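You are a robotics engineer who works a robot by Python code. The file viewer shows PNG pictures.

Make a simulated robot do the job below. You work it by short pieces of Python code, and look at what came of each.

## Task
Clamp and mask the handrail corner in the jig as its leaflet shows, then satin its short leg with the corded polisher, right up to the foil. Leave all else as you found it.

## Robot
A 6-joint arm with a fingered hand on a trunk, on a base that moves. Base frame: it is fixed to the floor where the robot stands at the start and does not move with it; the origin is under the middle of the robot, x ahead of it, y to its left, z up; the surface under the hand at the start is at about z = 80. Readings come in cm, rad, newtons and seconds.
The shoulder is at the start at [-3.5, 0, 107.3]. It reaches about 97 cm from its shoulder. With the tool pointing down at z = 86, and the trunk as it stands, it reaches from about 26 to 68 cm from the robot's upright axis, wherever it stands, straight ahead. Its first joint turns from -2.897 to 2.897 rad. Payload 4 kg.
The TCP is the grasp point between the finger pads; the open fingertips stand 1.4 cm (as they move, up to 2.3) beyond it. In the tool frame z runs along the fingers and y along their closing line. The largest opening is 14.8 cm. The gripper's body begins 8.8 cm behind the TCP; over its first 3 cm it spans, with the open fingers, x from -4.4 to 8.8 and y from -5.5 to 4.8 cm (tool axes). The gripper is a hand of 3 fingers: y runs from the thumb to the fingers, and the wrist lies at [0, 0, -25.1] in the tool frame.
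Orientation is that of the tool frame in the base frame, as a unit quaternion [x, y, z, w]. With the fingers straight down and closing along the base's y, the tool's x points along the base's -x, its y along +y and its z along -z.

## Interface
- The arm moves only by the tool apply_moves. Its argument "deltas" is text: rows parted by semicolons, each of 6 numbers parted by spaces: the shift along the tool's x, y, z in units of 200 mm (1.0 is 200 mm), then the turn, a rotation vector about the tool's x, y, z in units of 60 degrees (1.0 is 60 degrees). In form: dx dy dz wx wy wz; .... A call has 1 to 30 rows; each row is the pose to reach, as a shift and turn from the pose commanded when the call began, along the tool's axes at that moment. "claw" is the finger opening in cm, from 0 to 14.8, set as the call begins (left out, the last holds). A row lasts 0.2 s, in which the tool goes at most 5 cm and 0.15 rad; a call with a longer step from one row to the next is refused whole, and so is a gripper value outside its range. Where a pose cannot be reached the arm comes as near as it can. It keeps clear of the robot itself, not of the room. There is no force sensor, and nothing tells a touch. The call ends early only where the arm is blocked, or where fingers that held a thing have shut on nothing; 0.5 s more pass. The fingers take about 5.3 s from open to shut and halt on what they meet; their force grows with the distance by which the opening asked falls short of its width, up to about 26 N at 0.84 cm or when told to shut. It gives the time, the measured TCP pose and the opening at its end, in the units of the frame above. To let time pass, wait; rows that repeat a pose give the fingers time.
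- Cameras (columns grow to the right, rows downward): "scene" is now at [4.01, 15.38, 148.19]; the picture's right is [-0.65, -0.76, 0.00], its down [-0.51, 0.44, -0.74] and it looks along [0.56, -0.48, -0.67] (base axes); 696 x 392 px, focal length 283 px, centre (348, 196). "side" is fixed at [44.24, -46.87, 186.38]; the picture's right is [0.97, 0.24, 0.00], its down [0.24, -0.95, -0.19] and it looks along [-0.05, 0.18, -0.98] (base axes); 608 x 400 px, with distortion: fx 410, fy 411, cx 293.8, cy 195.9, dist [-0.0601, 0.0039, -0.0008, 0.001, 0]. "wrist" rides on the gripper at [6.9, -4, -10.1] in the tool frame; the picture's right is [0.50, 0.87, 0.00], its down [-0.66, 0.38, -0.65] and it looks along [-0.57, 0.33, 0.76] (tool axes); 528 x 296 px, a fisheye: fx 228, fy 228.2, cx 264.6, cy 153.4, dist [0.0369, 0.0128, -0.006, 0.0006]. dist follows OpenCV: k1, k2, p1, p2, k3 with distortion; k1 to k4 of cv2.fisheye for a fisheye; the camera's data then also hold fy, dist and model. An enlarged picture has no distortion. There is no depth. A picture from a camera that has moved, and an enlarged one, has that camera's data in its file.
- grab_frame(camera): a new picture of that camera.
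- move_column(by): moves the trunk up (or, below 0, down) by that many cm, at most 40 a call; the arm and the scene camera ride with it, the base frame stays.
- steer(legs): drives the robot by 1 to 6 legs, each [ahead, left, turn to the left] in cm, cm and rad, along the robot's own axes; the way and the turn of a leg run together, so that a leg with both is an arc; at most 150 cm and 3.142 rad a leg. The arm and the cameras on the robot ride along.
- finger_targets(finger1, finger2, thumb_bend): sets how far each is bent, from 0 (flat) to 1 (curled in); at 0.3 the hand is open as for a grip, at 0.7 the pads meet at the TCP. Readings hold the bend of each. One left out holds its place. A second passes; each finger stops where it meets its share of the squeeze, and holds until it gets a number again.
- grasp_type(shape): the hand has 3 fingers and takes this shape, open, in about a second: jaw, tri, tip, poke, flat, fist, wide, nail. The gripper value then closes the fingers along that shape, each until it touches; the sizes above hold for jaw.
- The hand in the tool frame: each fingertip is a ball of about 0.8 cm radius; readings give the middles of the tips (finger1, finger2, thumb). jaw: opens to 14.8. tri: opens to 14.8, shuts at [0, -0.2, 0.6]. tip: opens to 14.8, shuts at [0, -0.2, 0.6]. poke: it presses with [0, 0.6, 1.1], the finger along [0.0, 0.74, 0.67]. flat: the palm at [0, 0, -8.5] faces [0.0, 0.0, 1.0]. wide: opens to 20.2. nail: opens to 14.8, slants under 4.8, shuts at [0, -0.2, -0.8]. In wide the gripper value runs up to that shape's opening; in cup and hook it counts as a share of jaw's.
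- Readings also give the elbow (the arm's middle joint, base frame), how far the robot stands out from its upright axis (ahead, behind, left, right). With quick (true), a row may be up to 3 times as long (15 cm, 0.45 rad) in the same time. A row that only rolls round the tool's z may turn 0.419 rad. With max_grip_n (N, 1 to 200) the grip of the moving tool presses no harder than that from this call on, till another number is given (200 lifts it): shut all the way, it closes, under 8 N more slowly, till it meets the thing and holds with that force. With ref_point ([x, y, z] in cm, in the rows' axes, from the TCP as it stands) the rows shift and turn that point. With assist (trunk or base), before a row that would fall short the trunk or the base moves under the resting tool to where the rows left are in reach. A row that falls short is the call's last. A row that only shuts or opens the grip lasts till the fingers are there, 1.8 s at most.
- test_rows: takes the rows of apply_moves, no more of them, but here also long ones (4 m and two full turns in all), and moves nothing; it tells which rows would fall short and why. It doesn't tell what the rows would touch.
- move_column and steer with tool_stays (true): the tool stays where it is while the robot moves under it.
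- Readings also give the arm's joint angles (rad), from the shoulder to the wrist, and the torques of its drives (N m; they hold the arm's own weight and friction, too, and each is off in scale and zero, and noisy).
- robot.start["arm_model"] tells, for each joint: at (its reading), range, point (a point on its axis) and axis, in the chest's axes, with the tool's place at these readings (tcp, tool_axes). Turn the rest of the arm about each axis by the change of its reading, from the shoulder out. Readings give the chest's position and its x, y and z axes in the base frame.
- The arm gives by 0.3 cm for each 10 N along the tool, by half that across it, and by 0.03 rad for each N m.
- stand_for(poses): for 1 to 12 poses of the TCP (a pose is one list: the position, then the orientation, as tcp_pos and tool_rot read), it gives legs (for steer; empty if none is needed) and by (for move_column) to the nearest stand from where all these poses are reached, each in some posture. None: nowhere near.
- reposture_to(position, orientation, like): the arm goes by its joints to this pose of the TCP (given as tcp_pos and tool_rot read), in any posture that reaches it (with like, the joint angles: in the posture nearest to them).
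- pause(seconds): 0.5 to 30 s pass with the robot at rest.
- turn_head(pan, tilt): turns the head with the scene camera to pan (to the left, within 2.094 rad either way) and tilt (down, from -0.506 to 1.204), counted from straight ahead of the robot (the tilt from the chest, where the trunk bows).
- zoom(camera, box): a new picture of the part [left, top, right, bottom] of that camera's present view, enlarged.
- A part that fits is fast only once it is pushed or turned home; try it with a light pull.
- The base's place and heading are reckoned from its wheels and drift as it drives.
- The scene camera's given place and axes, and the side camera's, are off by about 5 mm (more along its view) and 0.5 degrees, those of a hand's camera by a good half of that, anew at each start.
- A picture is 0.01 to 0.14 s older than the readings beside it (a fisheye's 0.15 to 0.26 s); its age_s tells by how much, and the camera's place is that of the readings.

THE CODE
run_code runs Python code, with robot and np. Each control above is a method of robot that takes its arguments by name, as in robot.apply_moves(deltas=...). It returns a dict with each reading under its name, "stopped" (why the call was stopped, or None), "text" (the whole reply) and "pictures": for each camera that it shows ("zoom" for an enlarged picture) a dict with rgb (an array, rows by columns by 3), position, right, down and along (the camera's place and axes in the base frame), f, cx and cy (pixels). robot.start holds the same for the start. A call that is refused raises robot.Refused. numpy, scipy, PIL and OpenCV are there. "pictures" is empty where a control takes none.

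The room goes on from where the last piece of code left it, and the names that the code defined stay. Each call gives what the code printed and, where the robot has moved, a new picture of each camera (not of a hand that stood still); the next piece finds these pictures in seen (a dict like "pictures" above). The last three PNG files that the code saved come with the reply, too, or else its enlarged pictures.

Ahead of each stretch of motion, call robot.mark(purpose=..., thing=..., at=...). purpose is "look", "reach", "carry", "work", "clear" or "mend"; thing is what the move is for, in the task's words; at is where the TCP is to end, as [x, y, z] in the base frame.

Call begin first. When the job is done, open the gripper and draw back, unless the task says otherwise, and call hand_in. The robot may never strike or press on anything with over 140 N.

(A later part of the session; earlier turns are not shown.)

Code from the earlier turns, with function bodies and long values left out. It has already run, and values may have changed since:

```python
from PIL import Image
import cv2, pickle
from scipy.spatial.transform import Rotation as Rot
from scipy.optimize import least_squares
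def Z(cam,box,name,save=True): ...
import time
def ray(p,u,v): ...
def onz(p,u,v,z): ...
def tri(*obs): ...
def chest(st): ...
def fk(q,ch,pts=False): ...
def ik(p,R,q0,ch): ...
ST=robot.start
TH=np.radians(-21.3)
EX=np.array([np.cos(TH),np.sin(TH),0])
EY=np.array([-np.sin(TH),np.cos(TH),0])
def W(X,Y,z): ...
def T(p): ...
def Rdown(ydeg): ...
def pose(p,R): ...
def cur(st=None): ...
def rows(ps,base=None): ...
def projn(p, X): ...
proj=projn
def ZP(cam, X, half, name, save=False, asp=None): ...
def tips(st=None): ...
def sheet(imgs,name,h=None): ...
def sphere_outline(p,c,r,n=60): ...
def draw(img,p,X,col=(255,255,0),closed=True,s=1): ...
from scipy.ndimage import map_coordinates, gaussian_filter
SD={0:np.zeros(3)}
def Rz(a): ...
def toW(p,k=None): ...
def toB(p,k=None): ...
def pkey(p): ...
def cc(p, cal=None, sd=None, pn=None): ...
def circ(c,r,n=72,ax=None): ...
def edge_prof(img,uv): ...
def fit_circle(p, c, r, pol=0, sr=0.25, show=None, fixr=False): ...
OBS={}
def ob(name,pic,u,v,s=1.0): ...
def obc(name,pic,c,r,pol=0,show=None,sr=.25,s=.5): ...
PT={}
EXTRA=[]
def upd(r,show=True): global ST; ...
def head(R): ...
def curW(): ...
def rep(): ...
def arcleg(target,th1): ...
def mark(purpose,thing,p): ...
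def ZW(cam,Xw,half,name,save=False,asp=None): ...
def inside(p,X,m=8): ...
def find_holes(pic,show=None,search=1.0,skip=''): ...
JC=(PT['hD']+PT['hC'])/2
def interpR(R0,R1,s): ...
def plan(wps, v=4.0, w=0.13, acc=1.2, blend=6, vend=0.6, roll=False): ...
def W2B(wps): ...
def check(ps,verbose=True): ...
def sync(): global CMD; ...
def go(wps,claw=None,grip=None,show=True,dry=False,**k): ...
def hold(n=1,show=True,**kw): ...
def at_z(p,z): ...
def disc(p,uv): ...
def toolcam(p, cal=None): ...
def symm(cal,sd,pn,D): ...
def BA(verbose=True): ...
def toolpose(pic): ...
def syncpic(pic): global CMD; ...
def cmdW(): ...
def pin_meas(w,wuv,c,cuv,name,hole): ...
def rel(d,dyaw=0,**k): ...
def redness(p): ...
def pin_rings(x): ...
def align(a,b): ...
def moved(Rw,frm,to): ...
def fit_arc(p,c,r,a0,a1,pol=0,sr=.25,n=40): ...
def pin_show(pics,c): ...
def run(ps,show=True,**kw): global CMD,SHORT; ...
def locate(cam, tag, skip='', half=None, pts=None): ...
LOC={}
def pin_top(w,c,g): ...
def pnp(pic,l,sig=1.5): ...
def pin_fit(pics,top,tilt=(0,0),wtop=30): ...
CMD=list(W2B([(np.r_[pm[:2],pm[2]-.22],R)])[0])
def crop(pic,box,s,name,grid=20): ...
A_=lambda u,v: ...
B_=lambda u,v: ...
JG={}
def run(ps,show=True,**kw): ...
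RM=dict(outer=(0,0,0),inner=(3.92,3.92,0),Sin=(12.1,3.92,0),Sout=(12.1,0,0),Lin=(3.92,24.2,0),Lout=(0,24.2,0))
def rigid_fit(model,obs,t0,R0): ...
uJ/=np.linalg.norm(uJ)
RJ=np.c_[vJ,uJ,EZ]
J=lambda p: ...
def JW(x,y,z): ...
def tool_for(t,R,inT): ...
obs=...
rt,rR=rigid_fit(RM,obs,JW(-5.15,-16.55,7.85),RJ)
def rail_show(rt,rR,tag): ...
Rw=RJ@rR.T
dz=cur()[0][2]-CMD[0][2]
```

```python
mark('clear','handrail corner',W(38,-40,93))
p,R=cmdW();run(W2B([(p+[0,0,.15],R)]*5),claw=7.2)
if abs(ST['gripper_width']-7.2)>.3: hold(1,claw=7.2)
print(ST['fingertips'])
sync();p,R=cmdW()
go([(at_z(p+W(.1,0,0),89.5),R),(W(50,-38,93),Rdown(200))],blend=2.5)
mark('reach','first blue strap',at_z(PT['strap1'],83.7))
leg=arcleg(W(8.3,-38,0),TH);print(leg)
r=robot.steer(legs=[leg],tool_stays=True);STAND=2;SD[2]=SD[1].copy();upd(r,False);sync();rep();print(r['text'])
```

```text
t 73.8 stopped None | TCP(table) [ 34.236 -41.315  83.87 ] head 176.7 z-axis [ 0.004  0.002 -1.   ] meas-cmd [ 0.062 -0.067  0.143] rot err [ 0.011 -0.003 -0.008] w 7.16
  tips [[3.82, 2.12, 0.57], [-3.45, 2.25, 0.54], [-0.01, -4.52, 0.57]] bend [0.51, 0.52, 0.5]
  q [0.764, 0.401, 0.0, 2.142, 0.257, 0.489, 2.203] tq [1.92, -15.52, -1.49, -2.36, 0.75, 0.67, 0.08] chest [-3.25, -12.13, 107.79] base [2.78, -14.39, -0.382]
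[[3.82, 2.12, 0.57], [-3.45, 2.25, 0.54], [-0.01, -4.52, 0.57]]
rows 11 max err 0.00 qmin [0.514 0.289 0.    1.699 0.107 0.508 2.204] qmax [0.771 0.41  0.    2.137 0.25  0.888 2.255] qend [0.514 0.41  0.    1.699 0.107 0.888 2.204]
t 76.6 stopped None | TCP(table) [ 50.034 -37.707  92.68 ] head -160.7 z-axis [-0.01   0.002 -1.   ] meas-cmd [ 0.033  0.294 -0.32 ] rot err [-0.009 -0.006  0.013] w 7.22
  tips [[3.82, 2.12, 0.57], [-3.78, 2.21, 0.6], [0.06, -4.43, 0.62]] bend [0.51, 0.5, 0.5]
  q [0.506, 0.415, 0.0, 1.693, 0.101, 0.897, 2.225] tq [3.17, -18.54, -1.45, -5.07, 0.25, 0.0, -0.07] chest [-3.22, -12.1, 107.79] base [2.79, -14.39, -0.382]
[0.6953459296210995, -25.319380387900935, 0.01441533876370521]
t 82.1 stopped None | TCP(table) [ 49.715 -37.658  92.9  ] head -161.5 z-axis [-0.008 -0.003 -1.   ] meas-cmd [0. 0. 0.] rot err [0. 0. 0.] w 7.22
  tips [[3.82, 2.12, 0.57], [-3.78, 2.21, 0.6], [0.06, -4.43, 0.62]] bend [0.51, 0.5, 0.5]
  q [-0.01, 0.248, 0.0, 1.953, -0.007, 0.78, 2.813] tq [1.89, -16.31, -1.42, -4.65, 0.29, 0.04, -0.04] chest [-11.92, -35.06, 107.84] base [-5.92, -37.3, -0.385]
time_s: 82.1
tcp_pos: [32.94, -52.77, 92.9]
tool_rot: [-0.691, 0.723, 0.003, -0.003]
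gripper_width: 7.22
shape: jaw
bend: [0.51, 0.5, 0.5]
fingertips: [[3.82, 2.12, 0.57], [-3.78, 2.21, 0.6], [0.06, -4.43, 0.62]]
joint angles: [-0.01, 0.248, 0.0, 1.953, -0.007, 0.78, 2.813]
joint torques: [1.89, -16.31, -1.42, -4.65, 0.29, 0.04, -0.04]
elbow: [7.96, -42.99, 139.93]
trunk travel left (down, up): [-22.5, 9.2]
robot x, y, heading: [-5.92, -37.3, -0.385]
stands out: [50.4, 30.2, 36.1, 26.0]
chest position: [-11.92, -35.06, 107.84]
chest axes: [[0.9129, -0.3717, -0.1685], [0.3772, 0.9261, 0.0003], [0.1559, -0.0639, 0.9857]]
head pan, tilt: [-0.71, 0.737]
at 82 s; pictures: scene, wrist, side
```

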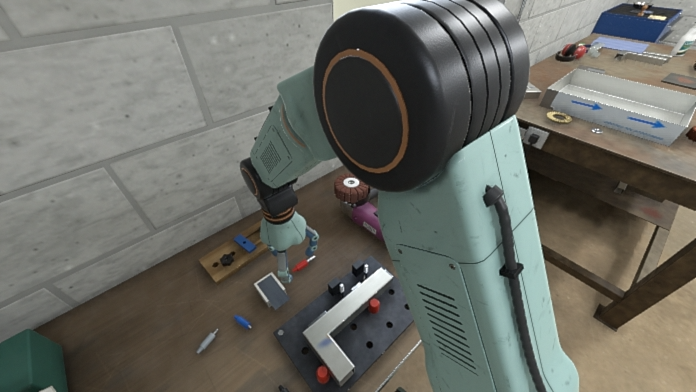

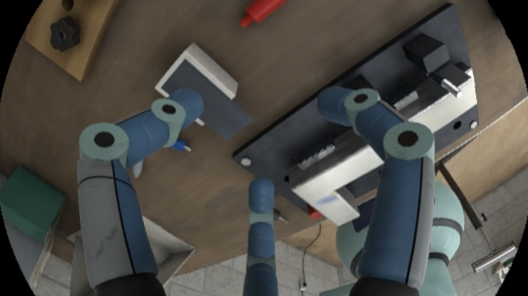

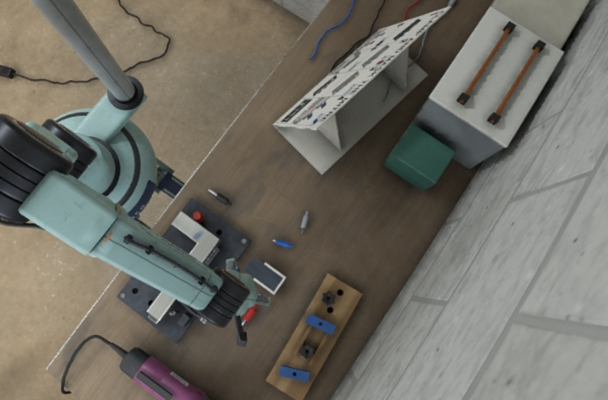

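```python
def restand(tag,skip='AF',half=70,c=None,search=1.5):
    ZW('scene',JC if c is None else c,half,tag,asp=.8);o=find_holes(tag,search=search,skip=skip);print(o)
    l=[(PT['h'+k],np.array(OBS[('h'+k,tag)][:2])) for k in o];s0=SD[STAND].copy()
    def f(x):
        p=cc(tag,sd={**SD,STAND:x});return np.concatenate([proj(p,X)[0]-uv for X,uv in l]+[(x-s0)/[3,3,.05]*.3])
    s=least_squares(f,s0,loss='cauchy',f_scale=1,x_scale=[1,1,.02]);s=least_squares(f,least_squares(f,s0,x_scale=[1,1,.02]).x,loss='cauchy',f_scale=.5,x_scale=[1,1,.02]);SD[STAND]=s.x;print(s.x,s.fun.round(1))
restand('c40');rep()
def hd(v): return np.degrees(np.arctan2(v@EY,v@EX))
u1=PT['st1b']-PT['st1a'];h1=hd(u1)-90;print(h1)
g=PT['strap1']+Rdown(h1)@[0,.64,0]
mark('reach','first blue strap',at_z(g,83.9))
go([(at_z(g,91)+W(-1,0,0),Rdown(h1-4)),(at_z(g,86.8),Rdown(h1))],claw=4.7,blend=3,grip=6)
ZW('wrist',at_z(g,84),90,'w40',True);ZW('scene',at_z(g,84),40,'c41',True)
```

```text
{'B': [-0.11, 0.09], 'C': [-0.12, 0.11], 'D': [-0.13, 0.11], 'E': [-0.13, 0.12], 'G': [-0.14, 0.16], 'H': [-0.14, 0.14]}
[-0.088 -0.412 -0.003] [-0.4  0.1 -0.1  0.1 -0.1 -0.1  0.   0.   0.4 -0.2  0.2 -0.2 -0.  -0.   0. ]
t 82.1 stopped None | TCP(table) [ 49.832 -37.743  92.9  ] head -161.4 z-axis [-0.008 -0.003 -1.   ] meas-cmd [0. 0. 0.] rot err [0. 0. 0.] w 7.22
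  tips [[3.82, 2.12, 0.57], [-3.78, 2.21, 0.6], [0.06, -4.43, 0.62]] bend [0.51, 0.5, 0.5]
  q [-0.01, 0.248, 0.0, 1.953, -0.007, 0.78, 2.813] tq [1.89, -16.31, -1.42, -4.65, 0.29, 0.04, -0.04] chest [-11.92, -35.06, 107.84] base [-5.92, -37.3, -0.385]
-77.01628338744358
rows 18 max err 0.00 qmin [-0.07   0.253  0.     1.084 -0.015  0.784  1.401] qmax [-0.015  0.813  0.     1.943 -0.008  1.107  2.801] qend [-0.069  0.813  0.     1.084 -0.014  1.076  1.401]
t 86.1 stopped None | TCP(table) [ 70.212 -34.382  86.76 ] head -76.9 z-axis [-0.003 -0.003 -1.   ] meas-cmd [ 0.274 -0.134 -0.04 ] rot err [-0.002 -0.004 -0.003] w 4.63
  tips [[2.63, 1.61, 0.65], [-2.68, 1.62, 0.61], [0.0, -3.09, 0.58]] bend [0.57, 0.57, 0.57]
  q [-0.066, 0.817, 0.0, 1.077, -0.017, 1.08, 1.401] tq [0.91, -25.03, -1.38, -5.49, 0.17, -0.03, 0.01] chest [-11.9, -35.04, 107.84] base [-5.92, -37.31, -0.385]
at 86 s; pictures: scene, wrist, side, w40.png, c41.png
```

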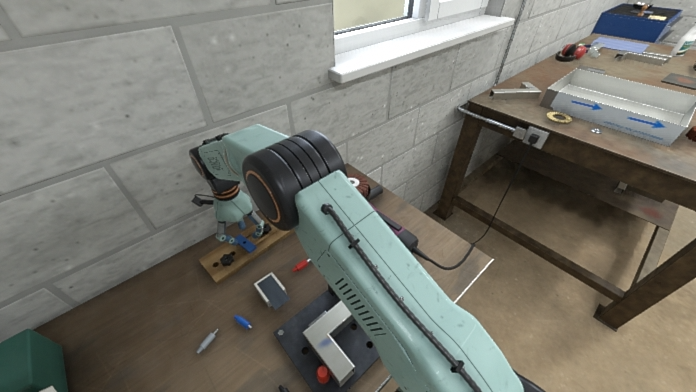

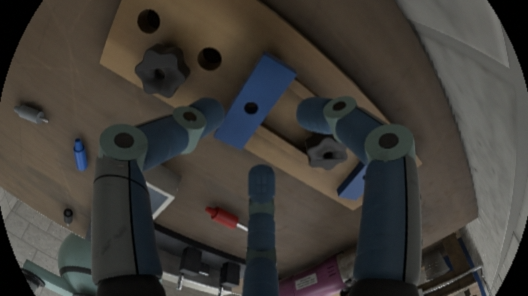

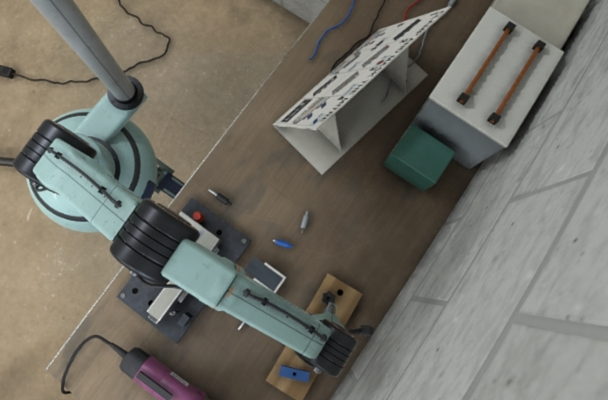

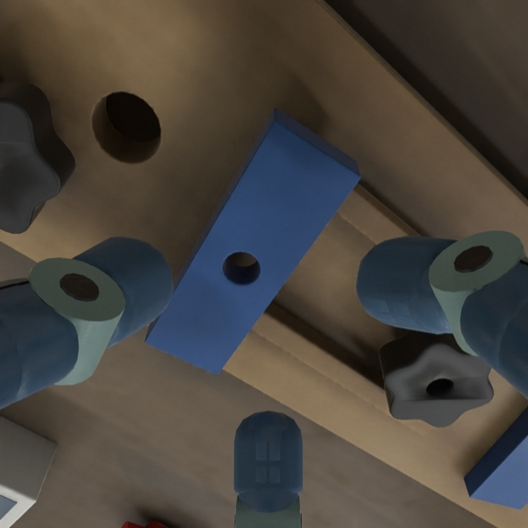

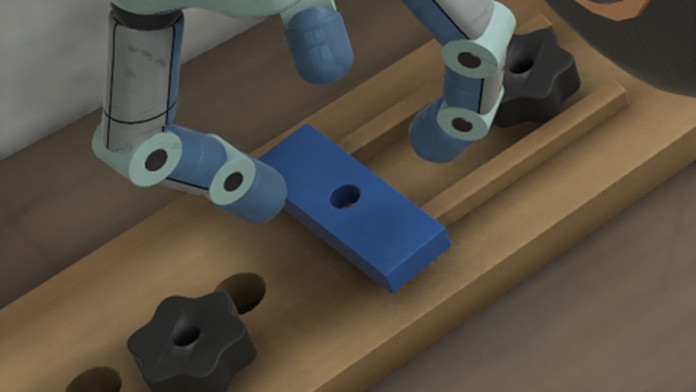

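```python
for n,l in dict(strap1=[('w40',242,269),('c41',345,196)],st1a=[('w40',145,341),('c41',388,278)],st1c=[('w40',218,375),('c41',446,226)],st1b=[('w40',275,120)],st1d=[('w40',361,178),('c41',305,124),('w22',54,126)],knob1=[('c41',187,333)]).items():
    for pic,u,v in l: ob(n,pic,u,v,1.5)
for key,obs in LOC.items():
    if key[0]=='wrist' and obs[0][0][:3] in ('w24','w20'):
        for nm,X,uv,k in obs: ob('h'+k,nm,*uv,.7)
EXTRA.append(lambda c,s,n,D:np.array([D[k][2]-D['strap1'][2] for k in ('st1a','st1b','st1c','st1d')])/.03)
old={k:v.copy() for k,v in PT.items()};t0=time.time();BA();print(time.time()-t0)
for n in ('strap1','st1a','st1b','st1c','st1d','knob1','knob2','strap2','trayNL','hF','stud1','stud2'): print(n,T(PT[n]),T(PT[n]-old.get(n,PT[n])))
def drop_z(pic,X,uv):
    p=cc(pic);return least_squares(lambda z:proj(p,at_z(X,z[0]))[0]-uv,[X[2]]).x[0]
print('under',drop_z('w40',PT['st1b'],(276,108)),drop_z('c41',PT['st1a'],(392,293)))
t,R=toolpose('w40');print(T(t),[(n,R.T@(PT[n]-t)) for n in ('strap1','st1a','st1b','st1c','st1d')])
print(fit_circle(cc('w22'),PT['strap1'],.45,0,.15))
Z('scene',[510,120,565,160],'sock')
```

```text
cost 41.1500349584491 226
side [-0.197  0.065 -0.141  0.498 -0.386 -0.081] +- [0.373 0.398 0.337 0.386 0.348 0.177]
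scene [-0.225 -0.274  0.837 -1.274 -0.142 -0.248] +- [0.141 0.246 0.216 0.185 0.163 0.12 ]
wrist [ 0.214 -0.015  0.036  0.061 -0.009  0.385] +- [0.033 0.195 0.22  0.206 0.198 0.16 ]
{0: array([0., 0., 0.]), 1: array([-0.088, -0.224, -0.004]), 2: array([-0.191, -0.408, -0.001])}
3.195747137069702
strap1 [ 69.797 -33.626  83.494] [ 0.003 -0.003 -0.067]
st1a [ 66.039 -33.219  83.48 ] [-0.022  0.069 -0.142]
st1b [ 73.033 -31.705  83.47 ] [ 0.026 -0.019 -0.004]
st1c [ 66.552 -35.533  83.508] [-0.014  0.05  -0.147]
st1d [ 73.497 -34.048  83.507] [0. 0. 0.]
knob1 [ 67.96  -27.542  83.666] [ 0.013  0.043 -0.028]
knob2 [ 70.814 -40.721  83.724] [ 0.009  0.022 -0.074]
strap2 [ 71.525 -46.95   82.626] [ 0.008  0.019 -0.086]
trayNL [ 64.575 -22.563  81.561] [ 0.003  0.034 -0.061]
hF [ 32.583 -48.11   81.405] [ 0.     0.048 -0.03 ]
stud1 [ 39.516 -44.103  87.679] [-0.007  0.037 -0.036]
stud2 [ 39.507 -52.162  87.678] [-0.011  0.044 -0.043]
under 82.58988733391953 82.58268890317252
[ 69.951 -34.36   86.807] [('strap1', array([ 0.029, -0.768,  3.308])), ('st1a', array([-3.539, -2.018,  3.328])), ('st1b', array([ 3.616, -1.905,  3.313])), ('st1c', array([-3.565,  0.352,  3.313])), ('st1d', array([3.536, 0.482, 3.29 ]))]
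(array([ 52.82 , -56.706,  83.494]), np.float64(0.48485199262422274), 0.004369185784854133)
at 86 s; pictures: sock.png
```

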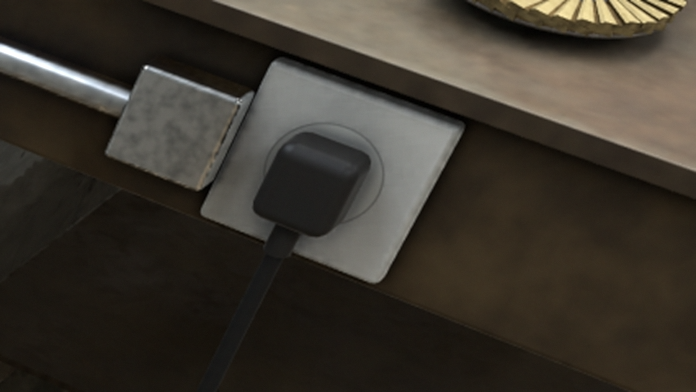

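```python
syncpic('w40');h1=hd(PT['st1b']-PT['st1a']+PT['st1d']-PT['st1c'])-90
g=PT['strap1']+Rdown(h1)@[0,.68,0]
go([(at_z(g,85.2),Rdown(h1)),(at_z(g,83.85),Rdown(h1))],v=1.1,blend=.5)
hold(1,claw=0,grip=6)
ZW('wrist',at_z(g,83.6),90,'w42',True)
```

```text
rows 4 max err 0.00 qmin [-0.067  0.823  0.     1.081 -0.018  1.027  1.406] qmax [-0.066  0.855  0.     1.091 -0.013  1.071  1.414] qend [-0.066  0.855  0.     1.091 -0.013  1.027  1.414]
t 87.2 stopped None | TCP(table) [ 69.96  -34.389  83.94 ] head -78.0 z-axis [ 0.006  0.002 -1.   ] meas-cmd [ 0.02  -0.098  0.09 ] rot err [0.    0.006 0.003] w 4.71
  tips [[2.63, 1.61, 0.65], [-2.68, 1.62, 0.61], [0.0, -3.09, 0.58]] bend [0.58, 0.57, 0.57]
  q [-0.065, 0.852, 0.0, 1.094, -0.012, 1.021, 1.415] tq [0.98, -21.31, -1.42, -3.51, 0.23, 0.13, -0.02] chest [-11.94, -35.02, 107.84] base [-5.92, -37.3, -0.385]
t 89.5 stopped None | TCP(table) [ 69.968 -34.354  83.69 ] head -77.9 z-axis [ 0.     0.006 -1.   ] meas-cmd [ 0.027 -0.063 -0.16 ] rot err [0.006 0.002 0.001] w 2.79
  tips [[1.37, 1.02, 0.46], [-1.09, 0.92, 0.53], [0.03, -2.57, 0.61]] bend [0.66, 0.67, 0.6]
  q [-0.063, 0.857, 0.0, 1.089, -0.007, 1.026, 1.408] tq [0.76, -24.2, -1.61, -5.03, 0.37, -0.18, -0.08] chest [-11.92, -35.04, 107.84] base [-5.92, -37.3, -0.385]
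at 90 s; pictures: scene, wrist, side, w42.png
```

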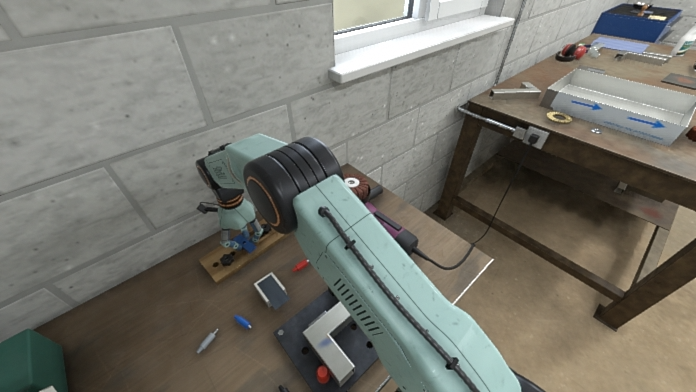

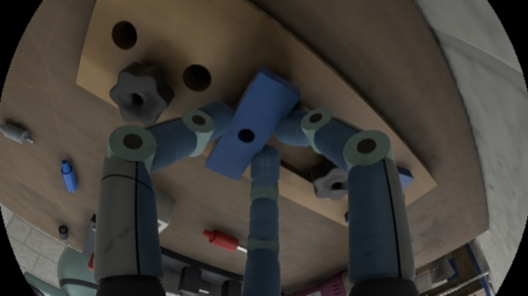

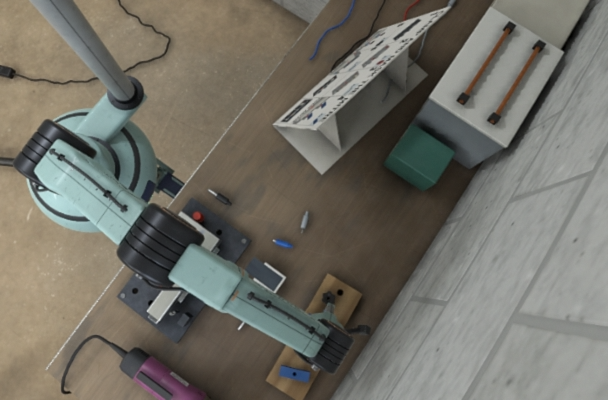

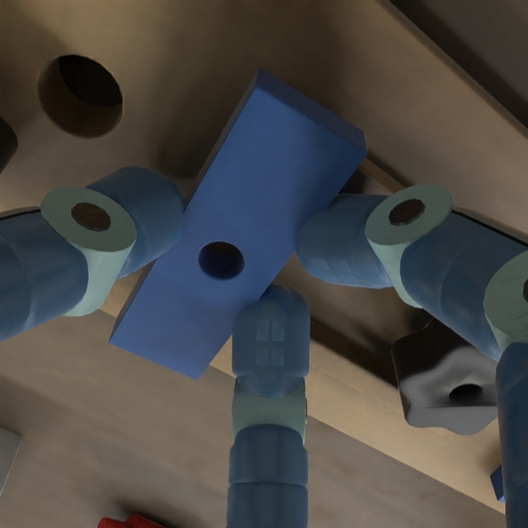

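```python
hJ=hd(uJ);print(hJ)
p,R=cmdW();g=PT['stud1']+Rdown(hJ)@[0,.8,0]
mark('carry','first blue strap onto its stud',at_z(g,86.5))
go([(at_z(p,91.3),R),(at_z(g,91.3),Rdown(hJ)),(at_z(g,89.6),Rdown(hJ))],v=3.5,acc=.8,vend=.4,blend=[3.5,1])
locate('wrist','w43',skip='AF');locate('scene','c43',skip='AF')
ZW('wrist',at_z(g,88.8),85,'w43',True);ZW('scene',at_z(PT['stud1'],88),30,'c43',True,asp=.7)
```

```text
-89.79920612719864
rows 20 max err 0.00 qmin [-0.067  0.098  0.     1.077 -0.013  0.553  1.297] qmax [0.203 0.85  0.    2.297 0.064 1.116 1.424] qend [0.203 0.126 0.    2.297 0.064 0.553 1.297]
t 94.0 stopped None | TCP(table) [ 39.539 -44.839  89.09 ] head -89.7 z-axis [ 0.     0.008 -1.   ] meas-cmd [ 0.021  0.064 -0.51 ] rot err [ 0.008  0.001 -0.001] w 2.92
  tips [[1.46, 0.8, 0.4], [-1.14, 0.86, 0.52], [0.01, -2.71, 0.6]] bend [0.66, 0.67, 0.6]
  q [0.208, 0.134, 0.0, 2.3, 0.082, 0.545, 1.274] tq [2.05, -12.58, -1.57, -3.74, 0.22, 0.01, -0.05] chest [-11.9, -35.03, 107.84] base [-5.92, -37.3, -0.385]
wrist holes CDEG pn [-0.053  0.03   0.005 -0.    -0.002  0.   ] res [-0.8 -0.1  0.7 20.3 -0.1  0.1 -0.  -0.2]
scene holes BCDEGH pn [-0.004 -0.002 -0.006  0.     0.     0.001] res [-0.1 -0.2  0.   0.3 -0.1 -0.2 -0.2  0.1 -0.1 -0.1  0.4  0.1]
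at 94 s; pictures: scene, wrist, side, w43.png, c43.png
```

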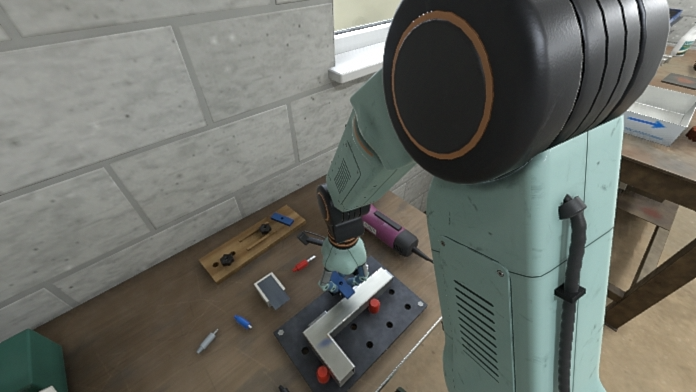

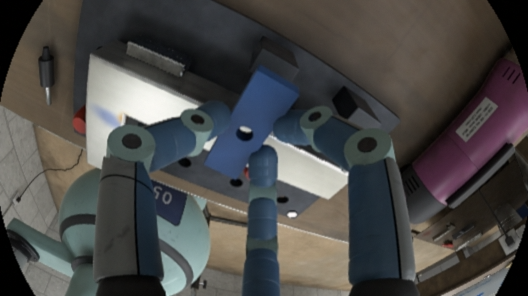

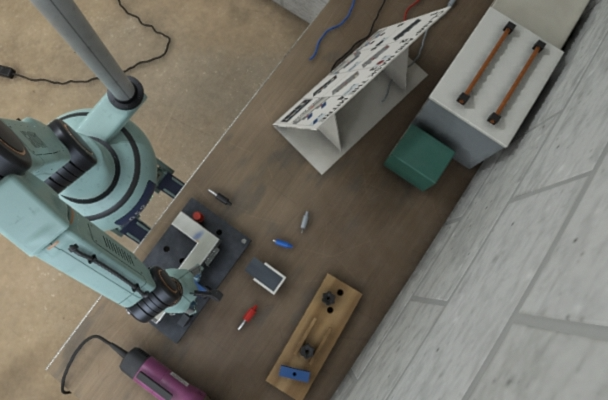

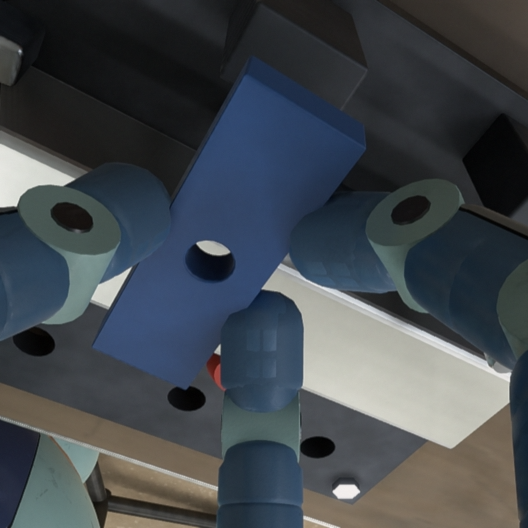

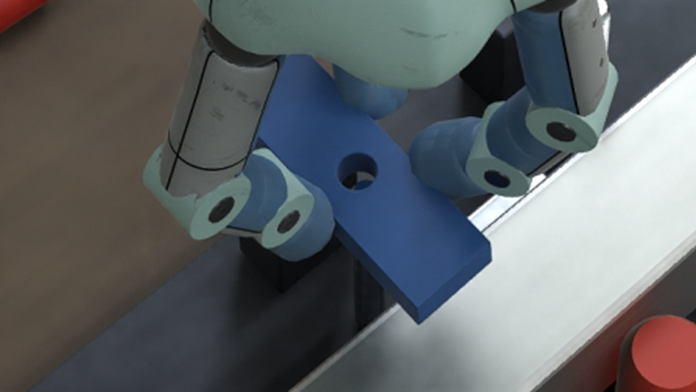

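```python
SM=dict(h=(0,0,0),FL=(3.57,1.19,0),FR=(3.57,-1.19,0),NL=(-3.57,1.19,0),NR=(-3.57,-1.19,0));SM.update({k+'b':(v[0],v[1],-.92) for k,v in list(SM.items())})
obs=[('w43','h',211,261),('w43','FL',245,71),('w43','FLb',253,56),('w43','FR',366,150),('w43','NL',92,345),('w43','NR',186,389),('c43','h',358,172),('c43','NL',417,305),('c43','NLb',419,324),('c43','NR',491,243),('c43','NRb',491,262)]
st,sR=rigid_fit(SM,obs,at_z(PT['stud1'],89),Rz(TH));print(T(st),Rot.from_matrix(Rz(-TH)@sR).as_rotvec(),'hole bottom',T(st+sR@SM['hb']))
print(T(PT['stud1']),T(JG['stud1']),T(PT['stud2']),T(JG['stud2']))
def cropat(pic,X,half,s=None,over=()):
    p=cc(pic);u,v=proj(p,X)[0];s=s or 200/half;M=np.array([[s,0,200-s*u+(s-1)/2],[0,s,200-s*v+(s-1)/2]])
    im=cv2.warpAffine(p['rgb'],M,(400,400),flags=cv2.INTER_CUBIC);q=dict(p);q.update(f=p['f']*s,cx=(p['cx']-u)*s+200,cy=(p['cy']-v)*s+200,rgb=im)
    for o in over: draw(im,q,o)
    return im,q
rows_=[]
for sname in ('stud1','stud2'):
    rows_.append(np.hstack([cropat(n,PT[sname],25,over=[circ(PT[sname],.3)])[0] for n in ('c40','s31','w10','s34')]))
Image.fromarray(np.vstack(rows_)).save('fit.png')
```

```text
res [0.02 0.05 0.02 0.03 0.02 0.02 0.02 0.06 0.02 0.01 0.06]
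[ 39.455 -43.807  89.066] [-0.07  -0.01  -0.011] hole bottom [ 39.463 -43.871  88.148]
[ 39.516 -44.103  87.679] [ 39.448 -44.171  87.797] [ 39.507 -52.162  87.678] [ 39.508 -52.142  87.778]
at 94 s; pictures: fit.png
```

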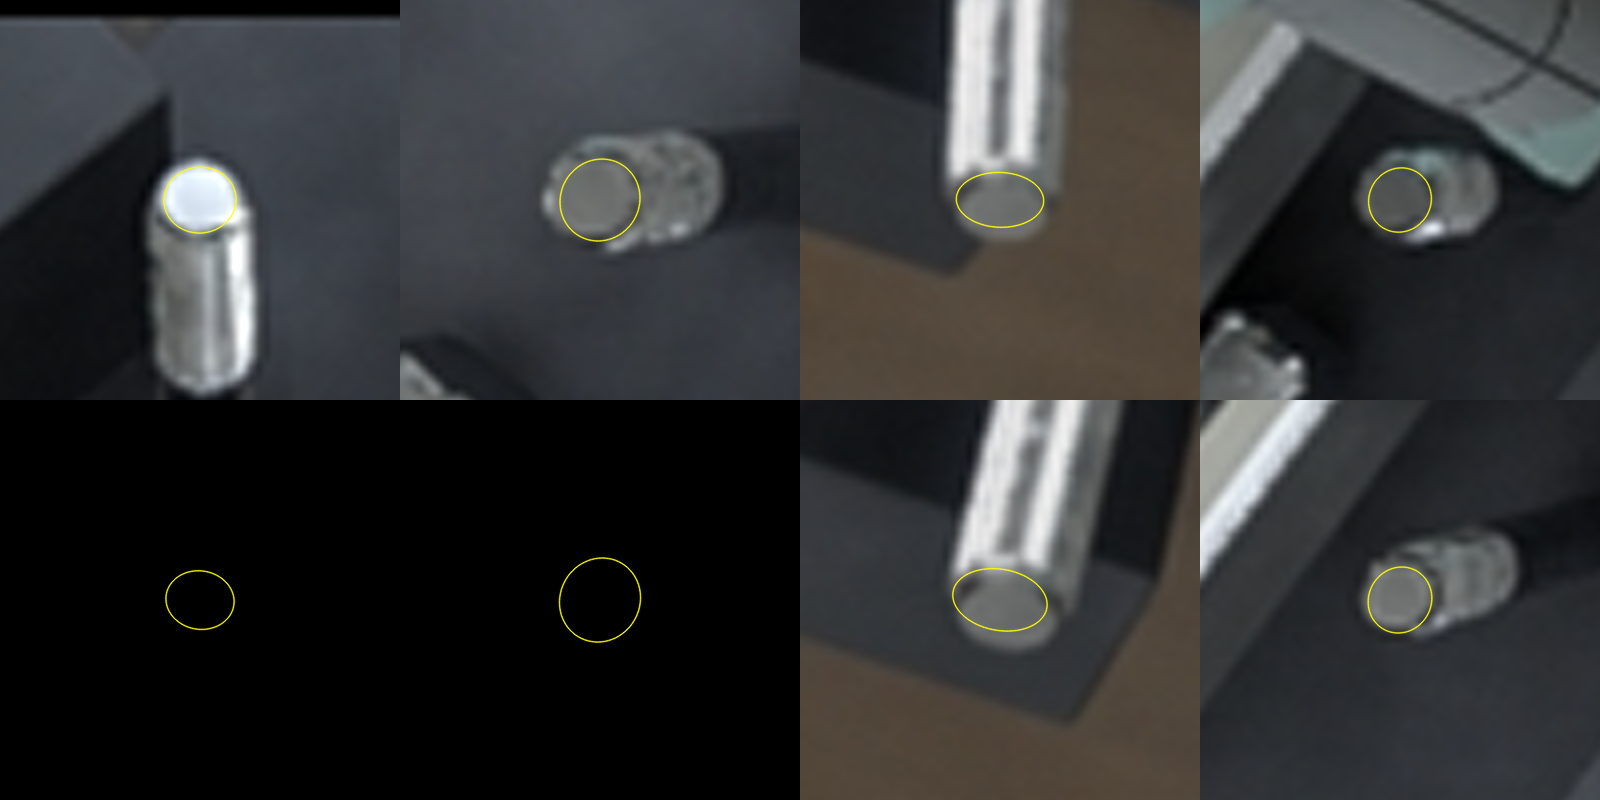

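```python
def tri_crop(X,half,l): return tri(*[(cropat(n,X,half)[1],u,v) for n,u,v in l])
S1,e=tri_crop(PT['stud1'],25,[('c40',199,195),('s31',195,195),('w10',204,208),('s34',197,195)]);print(T(S1),e)
S2,e=tri_crop(PT['stud2'],25,[('w10',206,213),('s34',198,198)]);print(T(S2),e)
RS=Rz(np.radians(hJ+90)+TH)
def edge_fit(pics,edges,t0,R0,sr=.3,mask=None,it=4,prior=None):
    # edges: list of (A,B) in the part's frame, or per picture dict; returns the refined pose
    t,R=t0.copy(),R0.copy();cams={n:cc(n) for n in pics};img={n:gaussian_filter(cams[n]['rgb'].astype(float),(1,1,0)) for n in pics}
    for k in range(it):
        D=[]
        for n in pics:
            p=cams[n];E=edges[n] if isinstance(edges,dict) else edges
            A=np.array([a for a,b in E]);B=np.array([b for a,b in E]);M=(A+B)/2
            ua,ub,um=[proj(p,t+X@R.T) for X in (A,B,M)];d=ub-ua;nn=np.c_[-d[:,1],d[:,0]];nn/=np.linalg.norm(nn,axis=1)[:,None]
            sc=p['f']/((t-p['position'])@p['along']);s=np.linspace(-sr,sr,41)*sc
            g=np.linalg.norm(np.gradient(edge_prof(img[n],um[:,None]+s[None,:,None]*nn[:,None]),axis=1),axis=2)/(s[1]-s[0])
            j=g.argmax(1);w=np.clip(g.max(1)/3,0,1)*(j>0)*(j<40);D.append((p,M,um+s[j][:,None]*nn,nn,w/sc))
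        f=lambda x:np.concatenate([((proj(p,t+x[:3]+M@(Rot.from_rotvec(x[3:]).as_matrix()@R).T)-e)*nn).sum(1)*w for p,M,e,nn,w in D]+[x*.01])
        o=least_squares(f,np.zeros(6),loss='cauchy',f_scale=max(sr/5,.02));t=t+o.x[:3];R=Rot.from_rotvec(o.x[3:]).as_matrix()@R;sr=max(sr*.55,.06)
    ims=[]
    for n in pics:
        im=cams[n]['rgb'].copy();ims.append(im)
        for a,b in (edges[n] if isinstance(edges,dict) else edges): draw(im,cams[n],t+np.array([a,a+(np.array(b)-a)*.6])@R.T,closed=False)
    sheet(ims,'fit',528);print('median res',np.median(abs(o.fun)).round(3));return t,R
def seg(a,b,n=6,f0=0,f1=1):
    a=np.array(a,float);b=np.array(b,float);s=np.linspace(f0,f1,n+1);return [(a+(b-a)*s[i],a+(b-a)*s[i+1]) for i in range(n)]
def ring(c,r,n=20,a0=0,a1=360):
    t=np.radians(np.linspace(a0,a1,n+1));X=np.array(c)+r*np.c_[np.cos(t),np.sin(t),0*t];return list(zip(X[:-1],X[1:]))
SEw=ring((0,0,0),.49)+seg(SM['FLb'],SM['FRb'])+seg(SM['NL'],SM['NR'])+seg(SM['FR'],SM['NR'],4,0,.22)+seg(SM['FR'],SM['NR'],4,.8,1)+seg(SM['FLb'],SM['NLb'],5,0,.3)+seg(SM['FR'],SM['FRb'],2)
SEc=ring((0,0,0),.49)+seg(SM['NLb'],SM['NRb'])+seg(SM['NLb'],SM['FLb'],6,0,.35)+seg(SM['NR'],SM['FR'],4,0,.2)+seg(SM['NR'],SM['NRb'],2)
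def strap_look(tag,t0,R0=None):
    locate('wrist','w'+tag,skip='AFD');locate('scene','c'+tag,skip='AF')
    ZW('wrist',t0,85,'w'+tag);ZW('scene',t0-[0,0,1],30,'c'+tag,asp=.7)
    t,R=edge_fit(['w'+tag,'c'+tag],{'w'+tag:SEw,'c'+tag:SEc},t0,RS if R0 is None else R0)
    print('strap',T(t),Rot.from_matrix(RS.T@R).as_rotvec(),'hole bottom',T(t+R@SM['hb']));return t,R
sync();go([moved(RS@sR.T,st,S1+[0,0,.92+.25])],v=.8,w=.04)
st,sR=strap_look('44',S1+[0,0,1.17]);print(T(S1))
```

```text
[ 39.49  -44.083  87.777] [0.02, 0.01, 0.01, 0.01]
[ 39.5   -52.123  87.783] [0.02, 0.02]
rows 3 max err 0.00 qmin [0.224 0.146 0.    2.276 0.127 0.552 1.097] qmax [0.261 0.162 0.    2.292 0.213 0.581 1.215] qend [0.261 0.162 0.    2.276 0.213 0.581 1.097]
t 94.8 stopped None | TCP(table) [ 39.591 -45.109  88.97 ] head -89.1 z-axis [-0.008  0.074 -0.997] meas-cmd [0.001 0.004 0.072] rot err [-0.004  0.001  0.002] w 2.88
  tips [[1.45, 0.94, 0.38], [-1.14, 0.86, 0.52], [0.01, -2.71, 0.6]] bend [0.66, 0.67, 0.6]
  q [0.26, 0.154, 0.0, 2.279, 0.208, 0.583, 1.105] tq [1.82, -13.32, -1.67, -3.77, 0.25, 0.01, -0.05] chest [-11.9, -35.05, 107.84] base [-5.92, -37.31, -0.385]
wrist holes CEG pn [ 0.008  0.071  0.009 -0.003  0.001  0.007] res [ 0.6 -0.5 -0.6  0.   0.   0.7]
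scene holes BCDEGH pn [-0.004 -0.002 -0.     0.     0.     0.001] res [-0.  -0.1 -0.1  0.1 -0.  -0.2 -0.1  0.1 -0.  -0.   0.4  0.1]
median res 0.009
strap [ 39.474 -44.036  89.016] [-0.013  0.017 -0.017] hole bottom [ 39.459 -44.048  88.096]
[ 39.49  -44.083  87.777]
at 95 s; pictures: scene, wrist, side, fit.png
```

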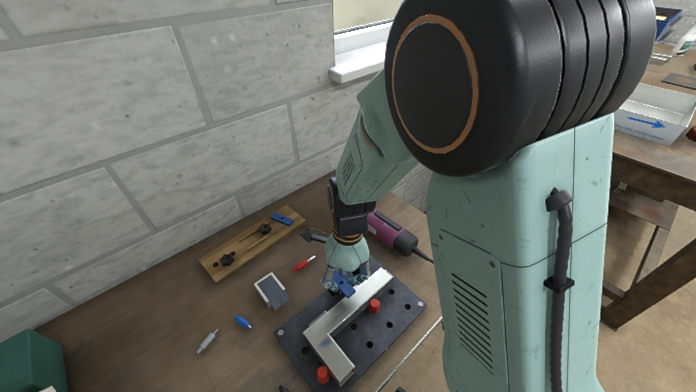

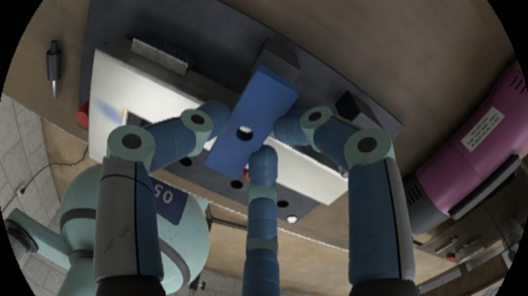

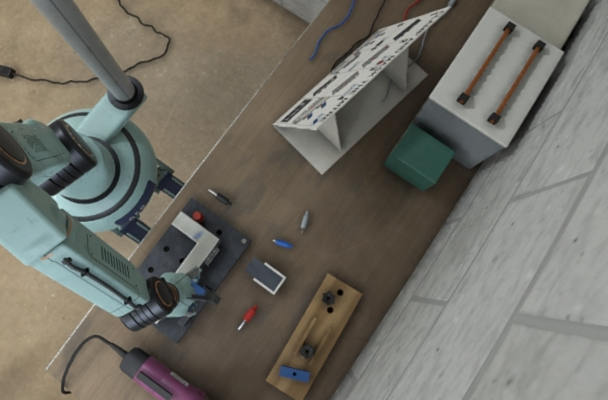

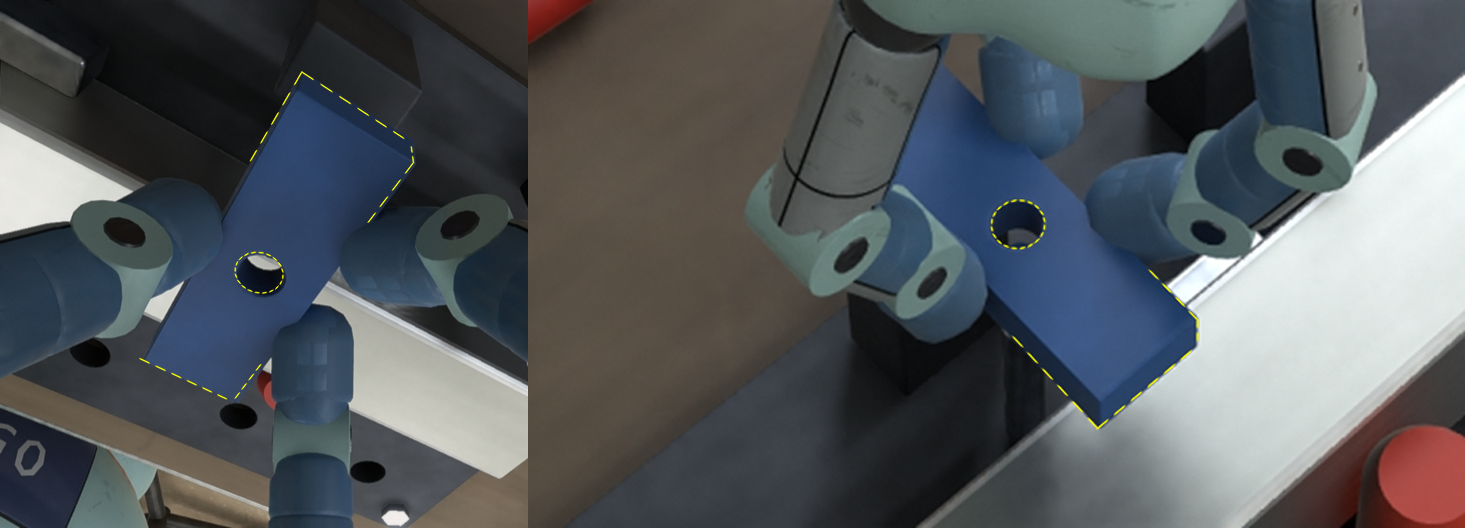

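```python
sync();rel((.02,-.03,-1.0),.5,v=.4)
st,sR=strap_look('45',st-[0,0,1.0],sR)
```

```text
rows 3 max err 0.00 qmin [0.257 0.167 0.    2.28  0.208 0.551 1.09 ] qmax [0.257 0.183 0.    2.282 0.214 0.569 1.103] qend [0.257 0.183 0.    2.282 0.214 0.551 1.09 ]
t 95.7 stopped None | TCP(table) [ 39.569 -45.053  88.12 ] head -88.4 z-axis [-0.011  0.073 -0.997] meas-cmd [-0.042  0.086  0.15 ] rot err [-0.    -0.002 -0.003] w 2.87
  tips [[1.45, 0.94, 0.38], [-1.14, 0.86, 0.52], [0.01, -2.71, 0.6]] bend [0.66, 0.67, 0.6]
  q [0.258, 0.176, 0.0, 2.281, 0.213, 0.56, 1.087] tq [2.02, -13.85, -1.58, -3.57, 0.28, 0.16, -0.01] chest [-11.89, -35.04, 107.84] base [-5.92, -37.3, -0.385]
wrist holes CEG pn [-0.112  0.051 -0.086 -0.001 -0.002  0.001] res [-0.3 -0.4  0.3  0.2 -0.2  0.3]
scene holes BCDEGH pn [-0.006 -0.005 -0.008  0.     0.     0.001] res [-0.2 -0.  -0.1  0.1 -0.  -0.3 -0.1  0.1 -0.  -0.1  0.5  0.2]
median res 0.009
strap [ 39.456 -43.976  88.261] [0.025 0.018 0.009] hole bottom [ 39.439 -43.953  87.341]
at 96 s; pictures: scene, wrist, side, fit.png
```

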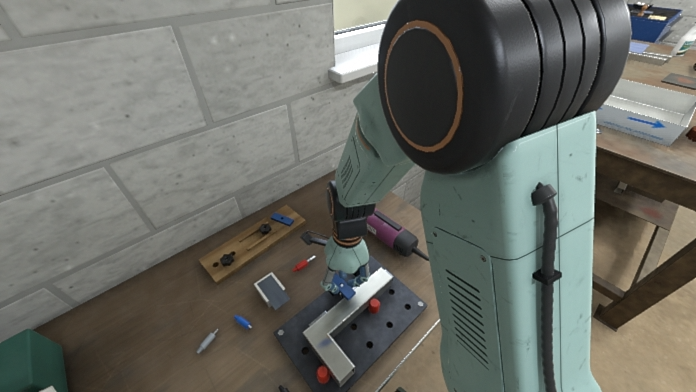

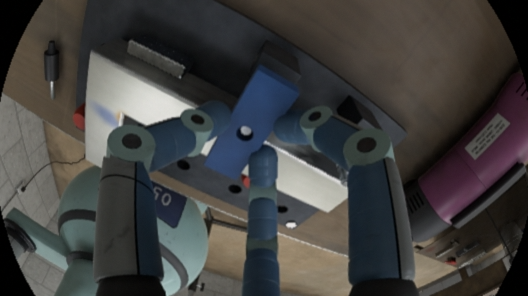

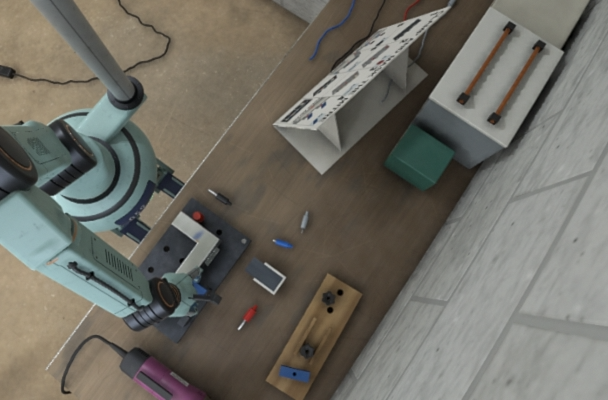

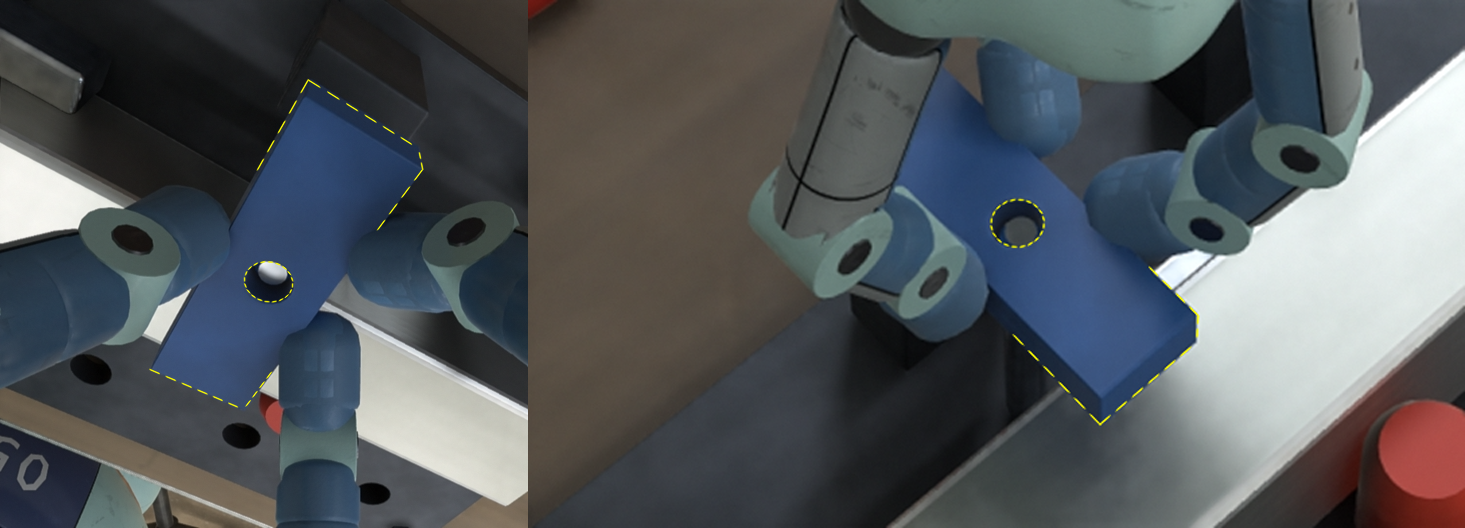

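```python
p,R=cmdW();go([(p+W(.04,-.09,-.25),R),(p+W(.04,-.11,-2.02),R)],v=.55,blend=.1)
st,sR=strap_look('46',at_z(S1,86.22))
```

```text
rows 4 max err 0.00 qmin [0.258 0.197 0.    2.283 0.219 0.494 1.063] qmax [0.259 0.235 0.    2.288 0.237 0.538 1.082] qend [0.258 0.235 0.    2.288 0.237 0.494 1.063]
t 96.8 stopped None | TCP(table) [ 39.64  -45.154  86.36 ] head -88.5 z-axis [-0.011  0.077 -0.997] meas-cmd [-0.01   0.095  0.41 ] rot err [ 0.004 -0.002 -0.001] w 2.96
  tips [[1.36, 0.8, 0.35], [-1.14, 0.86, 0.52], [0.01, -2.71, 0.6]] bend [0.66, 0.68, 0.59]
  q [0.258, 0.223, 0.0, 2.286, 0.234, 0.51, 1.065] tq [1.91, -10.64, -1.5, -1.97, 0.21, -0.13, -0.01] chest [-11.95, -35.02, 107.85] base [-5.93, -37.31, -0.385]
wrist holes BCEG pn [-0.04  -0.007 -0.13  -0.001 -0.002  0.002] res [23.6 -0.5 -0.2  0.2  0.1  0.1 -0.1 -0. ]
scene holes BCDEGH pn [-0.003 -0.004 -0.005  0.     0.     0.001] res [-0.1 -0.2  0.   0.4 -0.1 -0.3 -0.1  0.  -0.1  0.   0.4  0. ]
median res 0.006
strap [ 39.519 -44.061  86.46 ] [ 0.008 -0.019  0.015] hole bottom [ 39.537 -44.053  85.54 ]
at 97 s; pictures: scene, wrist, side, fit.png
```

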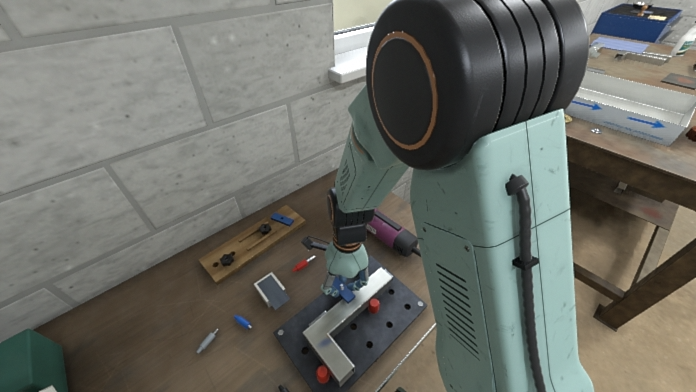

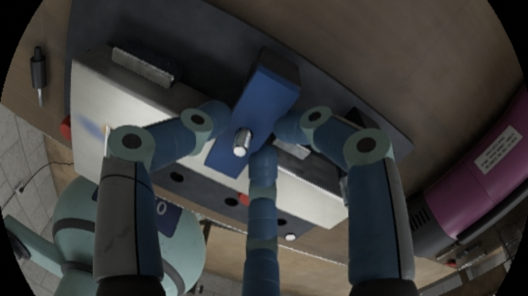

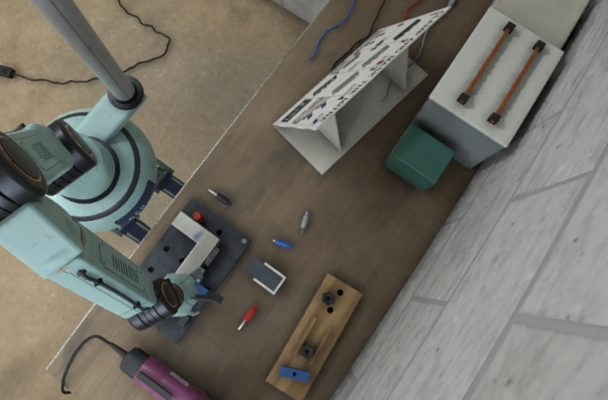

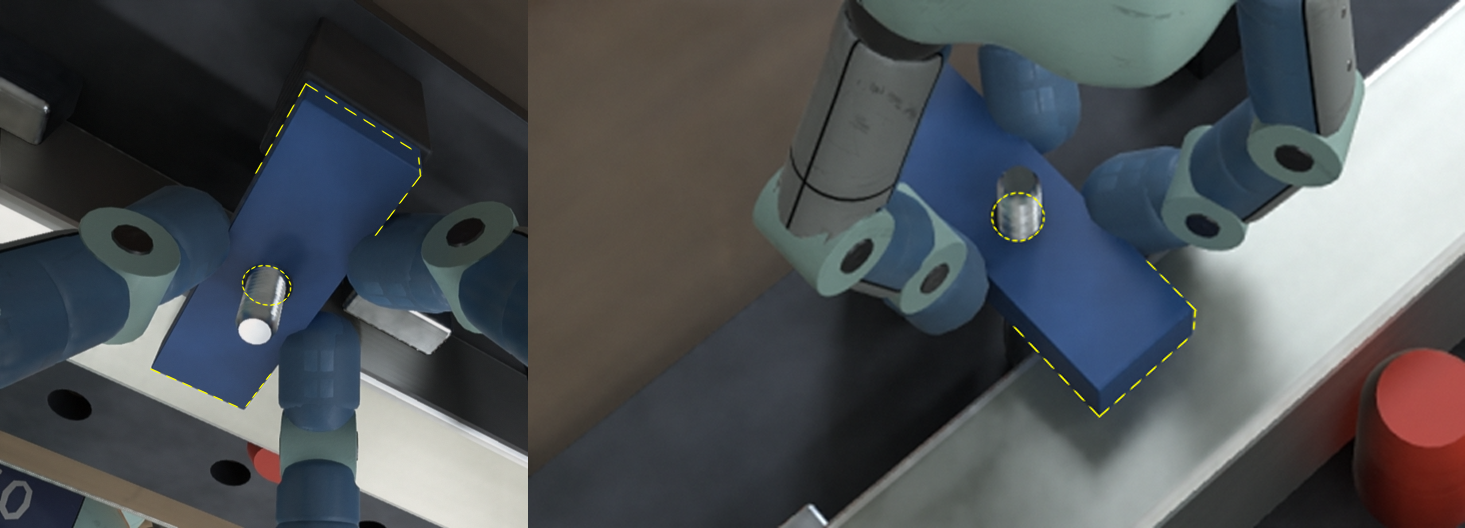

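```python
RC=cur()[1];RCN=1
def rows(ps,base=None):
    p0,R0=CMD;out=[]
    for p,R in ps:
        d=RC.T@(p-p0)/20;w=RC.T@Rot.from_matrix(R@R0.T).as_rotvec()/(np.pi/3)
        out.append(' '.join('%.5f'%x for x in np.r_[d,w]))
    return '; '.join(out)
def resetRC():
    global RC,RCN
    RC=cur()[1];RCN=1
def run(ps,show=True,**kw):
    global CMD,SHORT,RC,RCN
    if 'grip' in kw: kw['max_grip_n']=kw.pop('grip')
    assert set(kw)<={'claw','max_grip_n','quick','assist','ref_point'},kw
    SHORT=False
    for i in range(0,len(ps),30):
        r=robot.apply_moves(deltas=rows(ps[i:i+30]),**kw);last=ps[i:i+30][-1];RC=last[1]@CMD[1].T@RC;CMD=list(last);upd(r,False);kw.pop('claw',None)
        if len(ps)>1: RCN+=1;RC=interpR(Rot.from_matrix(RC).as_matrix(),cur()[1],max(1/RCN,.12))
        ex=[l for l in r['text'].split('\n') if l.split(':')[0] not in robot.start and not l.startswith('joints allow')]
        if ex: print('!!',ex)
        if r['stopped'] or 'out of reach' in r['text']:
            SHORT=True;print('!! SHORT',r['stopped']);rep();sync();resetRC();return r
    if show: rep()
    return r
p=cc('s2');C=[onz(p,*uv,82.55) for uv in ((181,295),(263,314),(257,344),(175,324))];h2=hd(C[1]-C[0]+C[2]-C[3])-90;print(h2,T(np.mean(C,0)))
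mark('clear','first blue strap',at_z(S1,90))
p,R=cmdW();run(W2B([(p+[0,0,.36],R)]*4),claw=4.5)
assert ST['gripper_width']>3.8
sync();p,R=cmdW();g=PT['strap2']+Rdown(h2)@[0,.68,0]
mark('reach','second blue strap',at_z(g,82.9))
go([(at_z(p,90.5),R),(at_z(g,89),Rdown(h2)),(at_z(g,85.8),Rdown(h2))],blend=[2,2])
ZW('wrist',at_z(g,83),90,'w47',True);ZW('scene',at_z(g,83),34,'c47',True)
```

```text
-67.08221756456433 [ 71.567 -46.89   82.55 ]
t 98.1 stopped None | TCP(table) [ 39.698 -45.11   86.65 ] head -88.3 z-axis [-0.013  0.073 -0.997] meas-cmd [0.048 0.139 0.34 ] rot err [-0.001 -0.004 -0.005] w 4.66
  tips [[2.68, 1.57, 0.62], [-2.5, 1.44, 0.36], [-0.06, -3.15, 0.63]] bend [0.58, 0.59, 0.58]
  q [0.257, 0.218, 0.0, 2.283, 0.223, 0.518, 1.077] tq [1.9, -11.64, -1.46, -1.62, -0.05, 0.41, 0.01] chest [-11.89, -35.02, 107.84] base [-5.92, -37.3, -0.385]
rows 16 max err 0.00 qmin [0.136 0.149 0.    0.894 0.025 0.535 1.01 ] qmax [0.256 0.918 0.    2.28  0.216 1.187 1.123] qend [0.136 0.918 0.    0.903 0.025 1.153 1.01 ]
t 101.6 stopped None | TCP(table) [ 71.658 -47.73   85.86 ] head -67.3 z-axis [ 0.  0. -1.] meas-cmd [-0.131 -0.154  0.06 ] rot err [0.    0.    0.003] w 4.49
  tips [[2.68, 1.57, 0.62], [-2.69, 1.53, 0.63], [-0.06, -3.15, 0.63]] bend [0.58, 0.58, 0.58]
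  q [0.14, 0.909, 0.0, 0.918, 0.026, 1.147, 1.009] tq [2.59, -24.85, -1.81, -5.82, 0.27, 0.03, -0.09] chest [-11.9, -35.04, 107.84] base [-5.92, -37.31, -0.385]
at 102 s; pictures: scene, wrist, side, w47.png, c47.png
```

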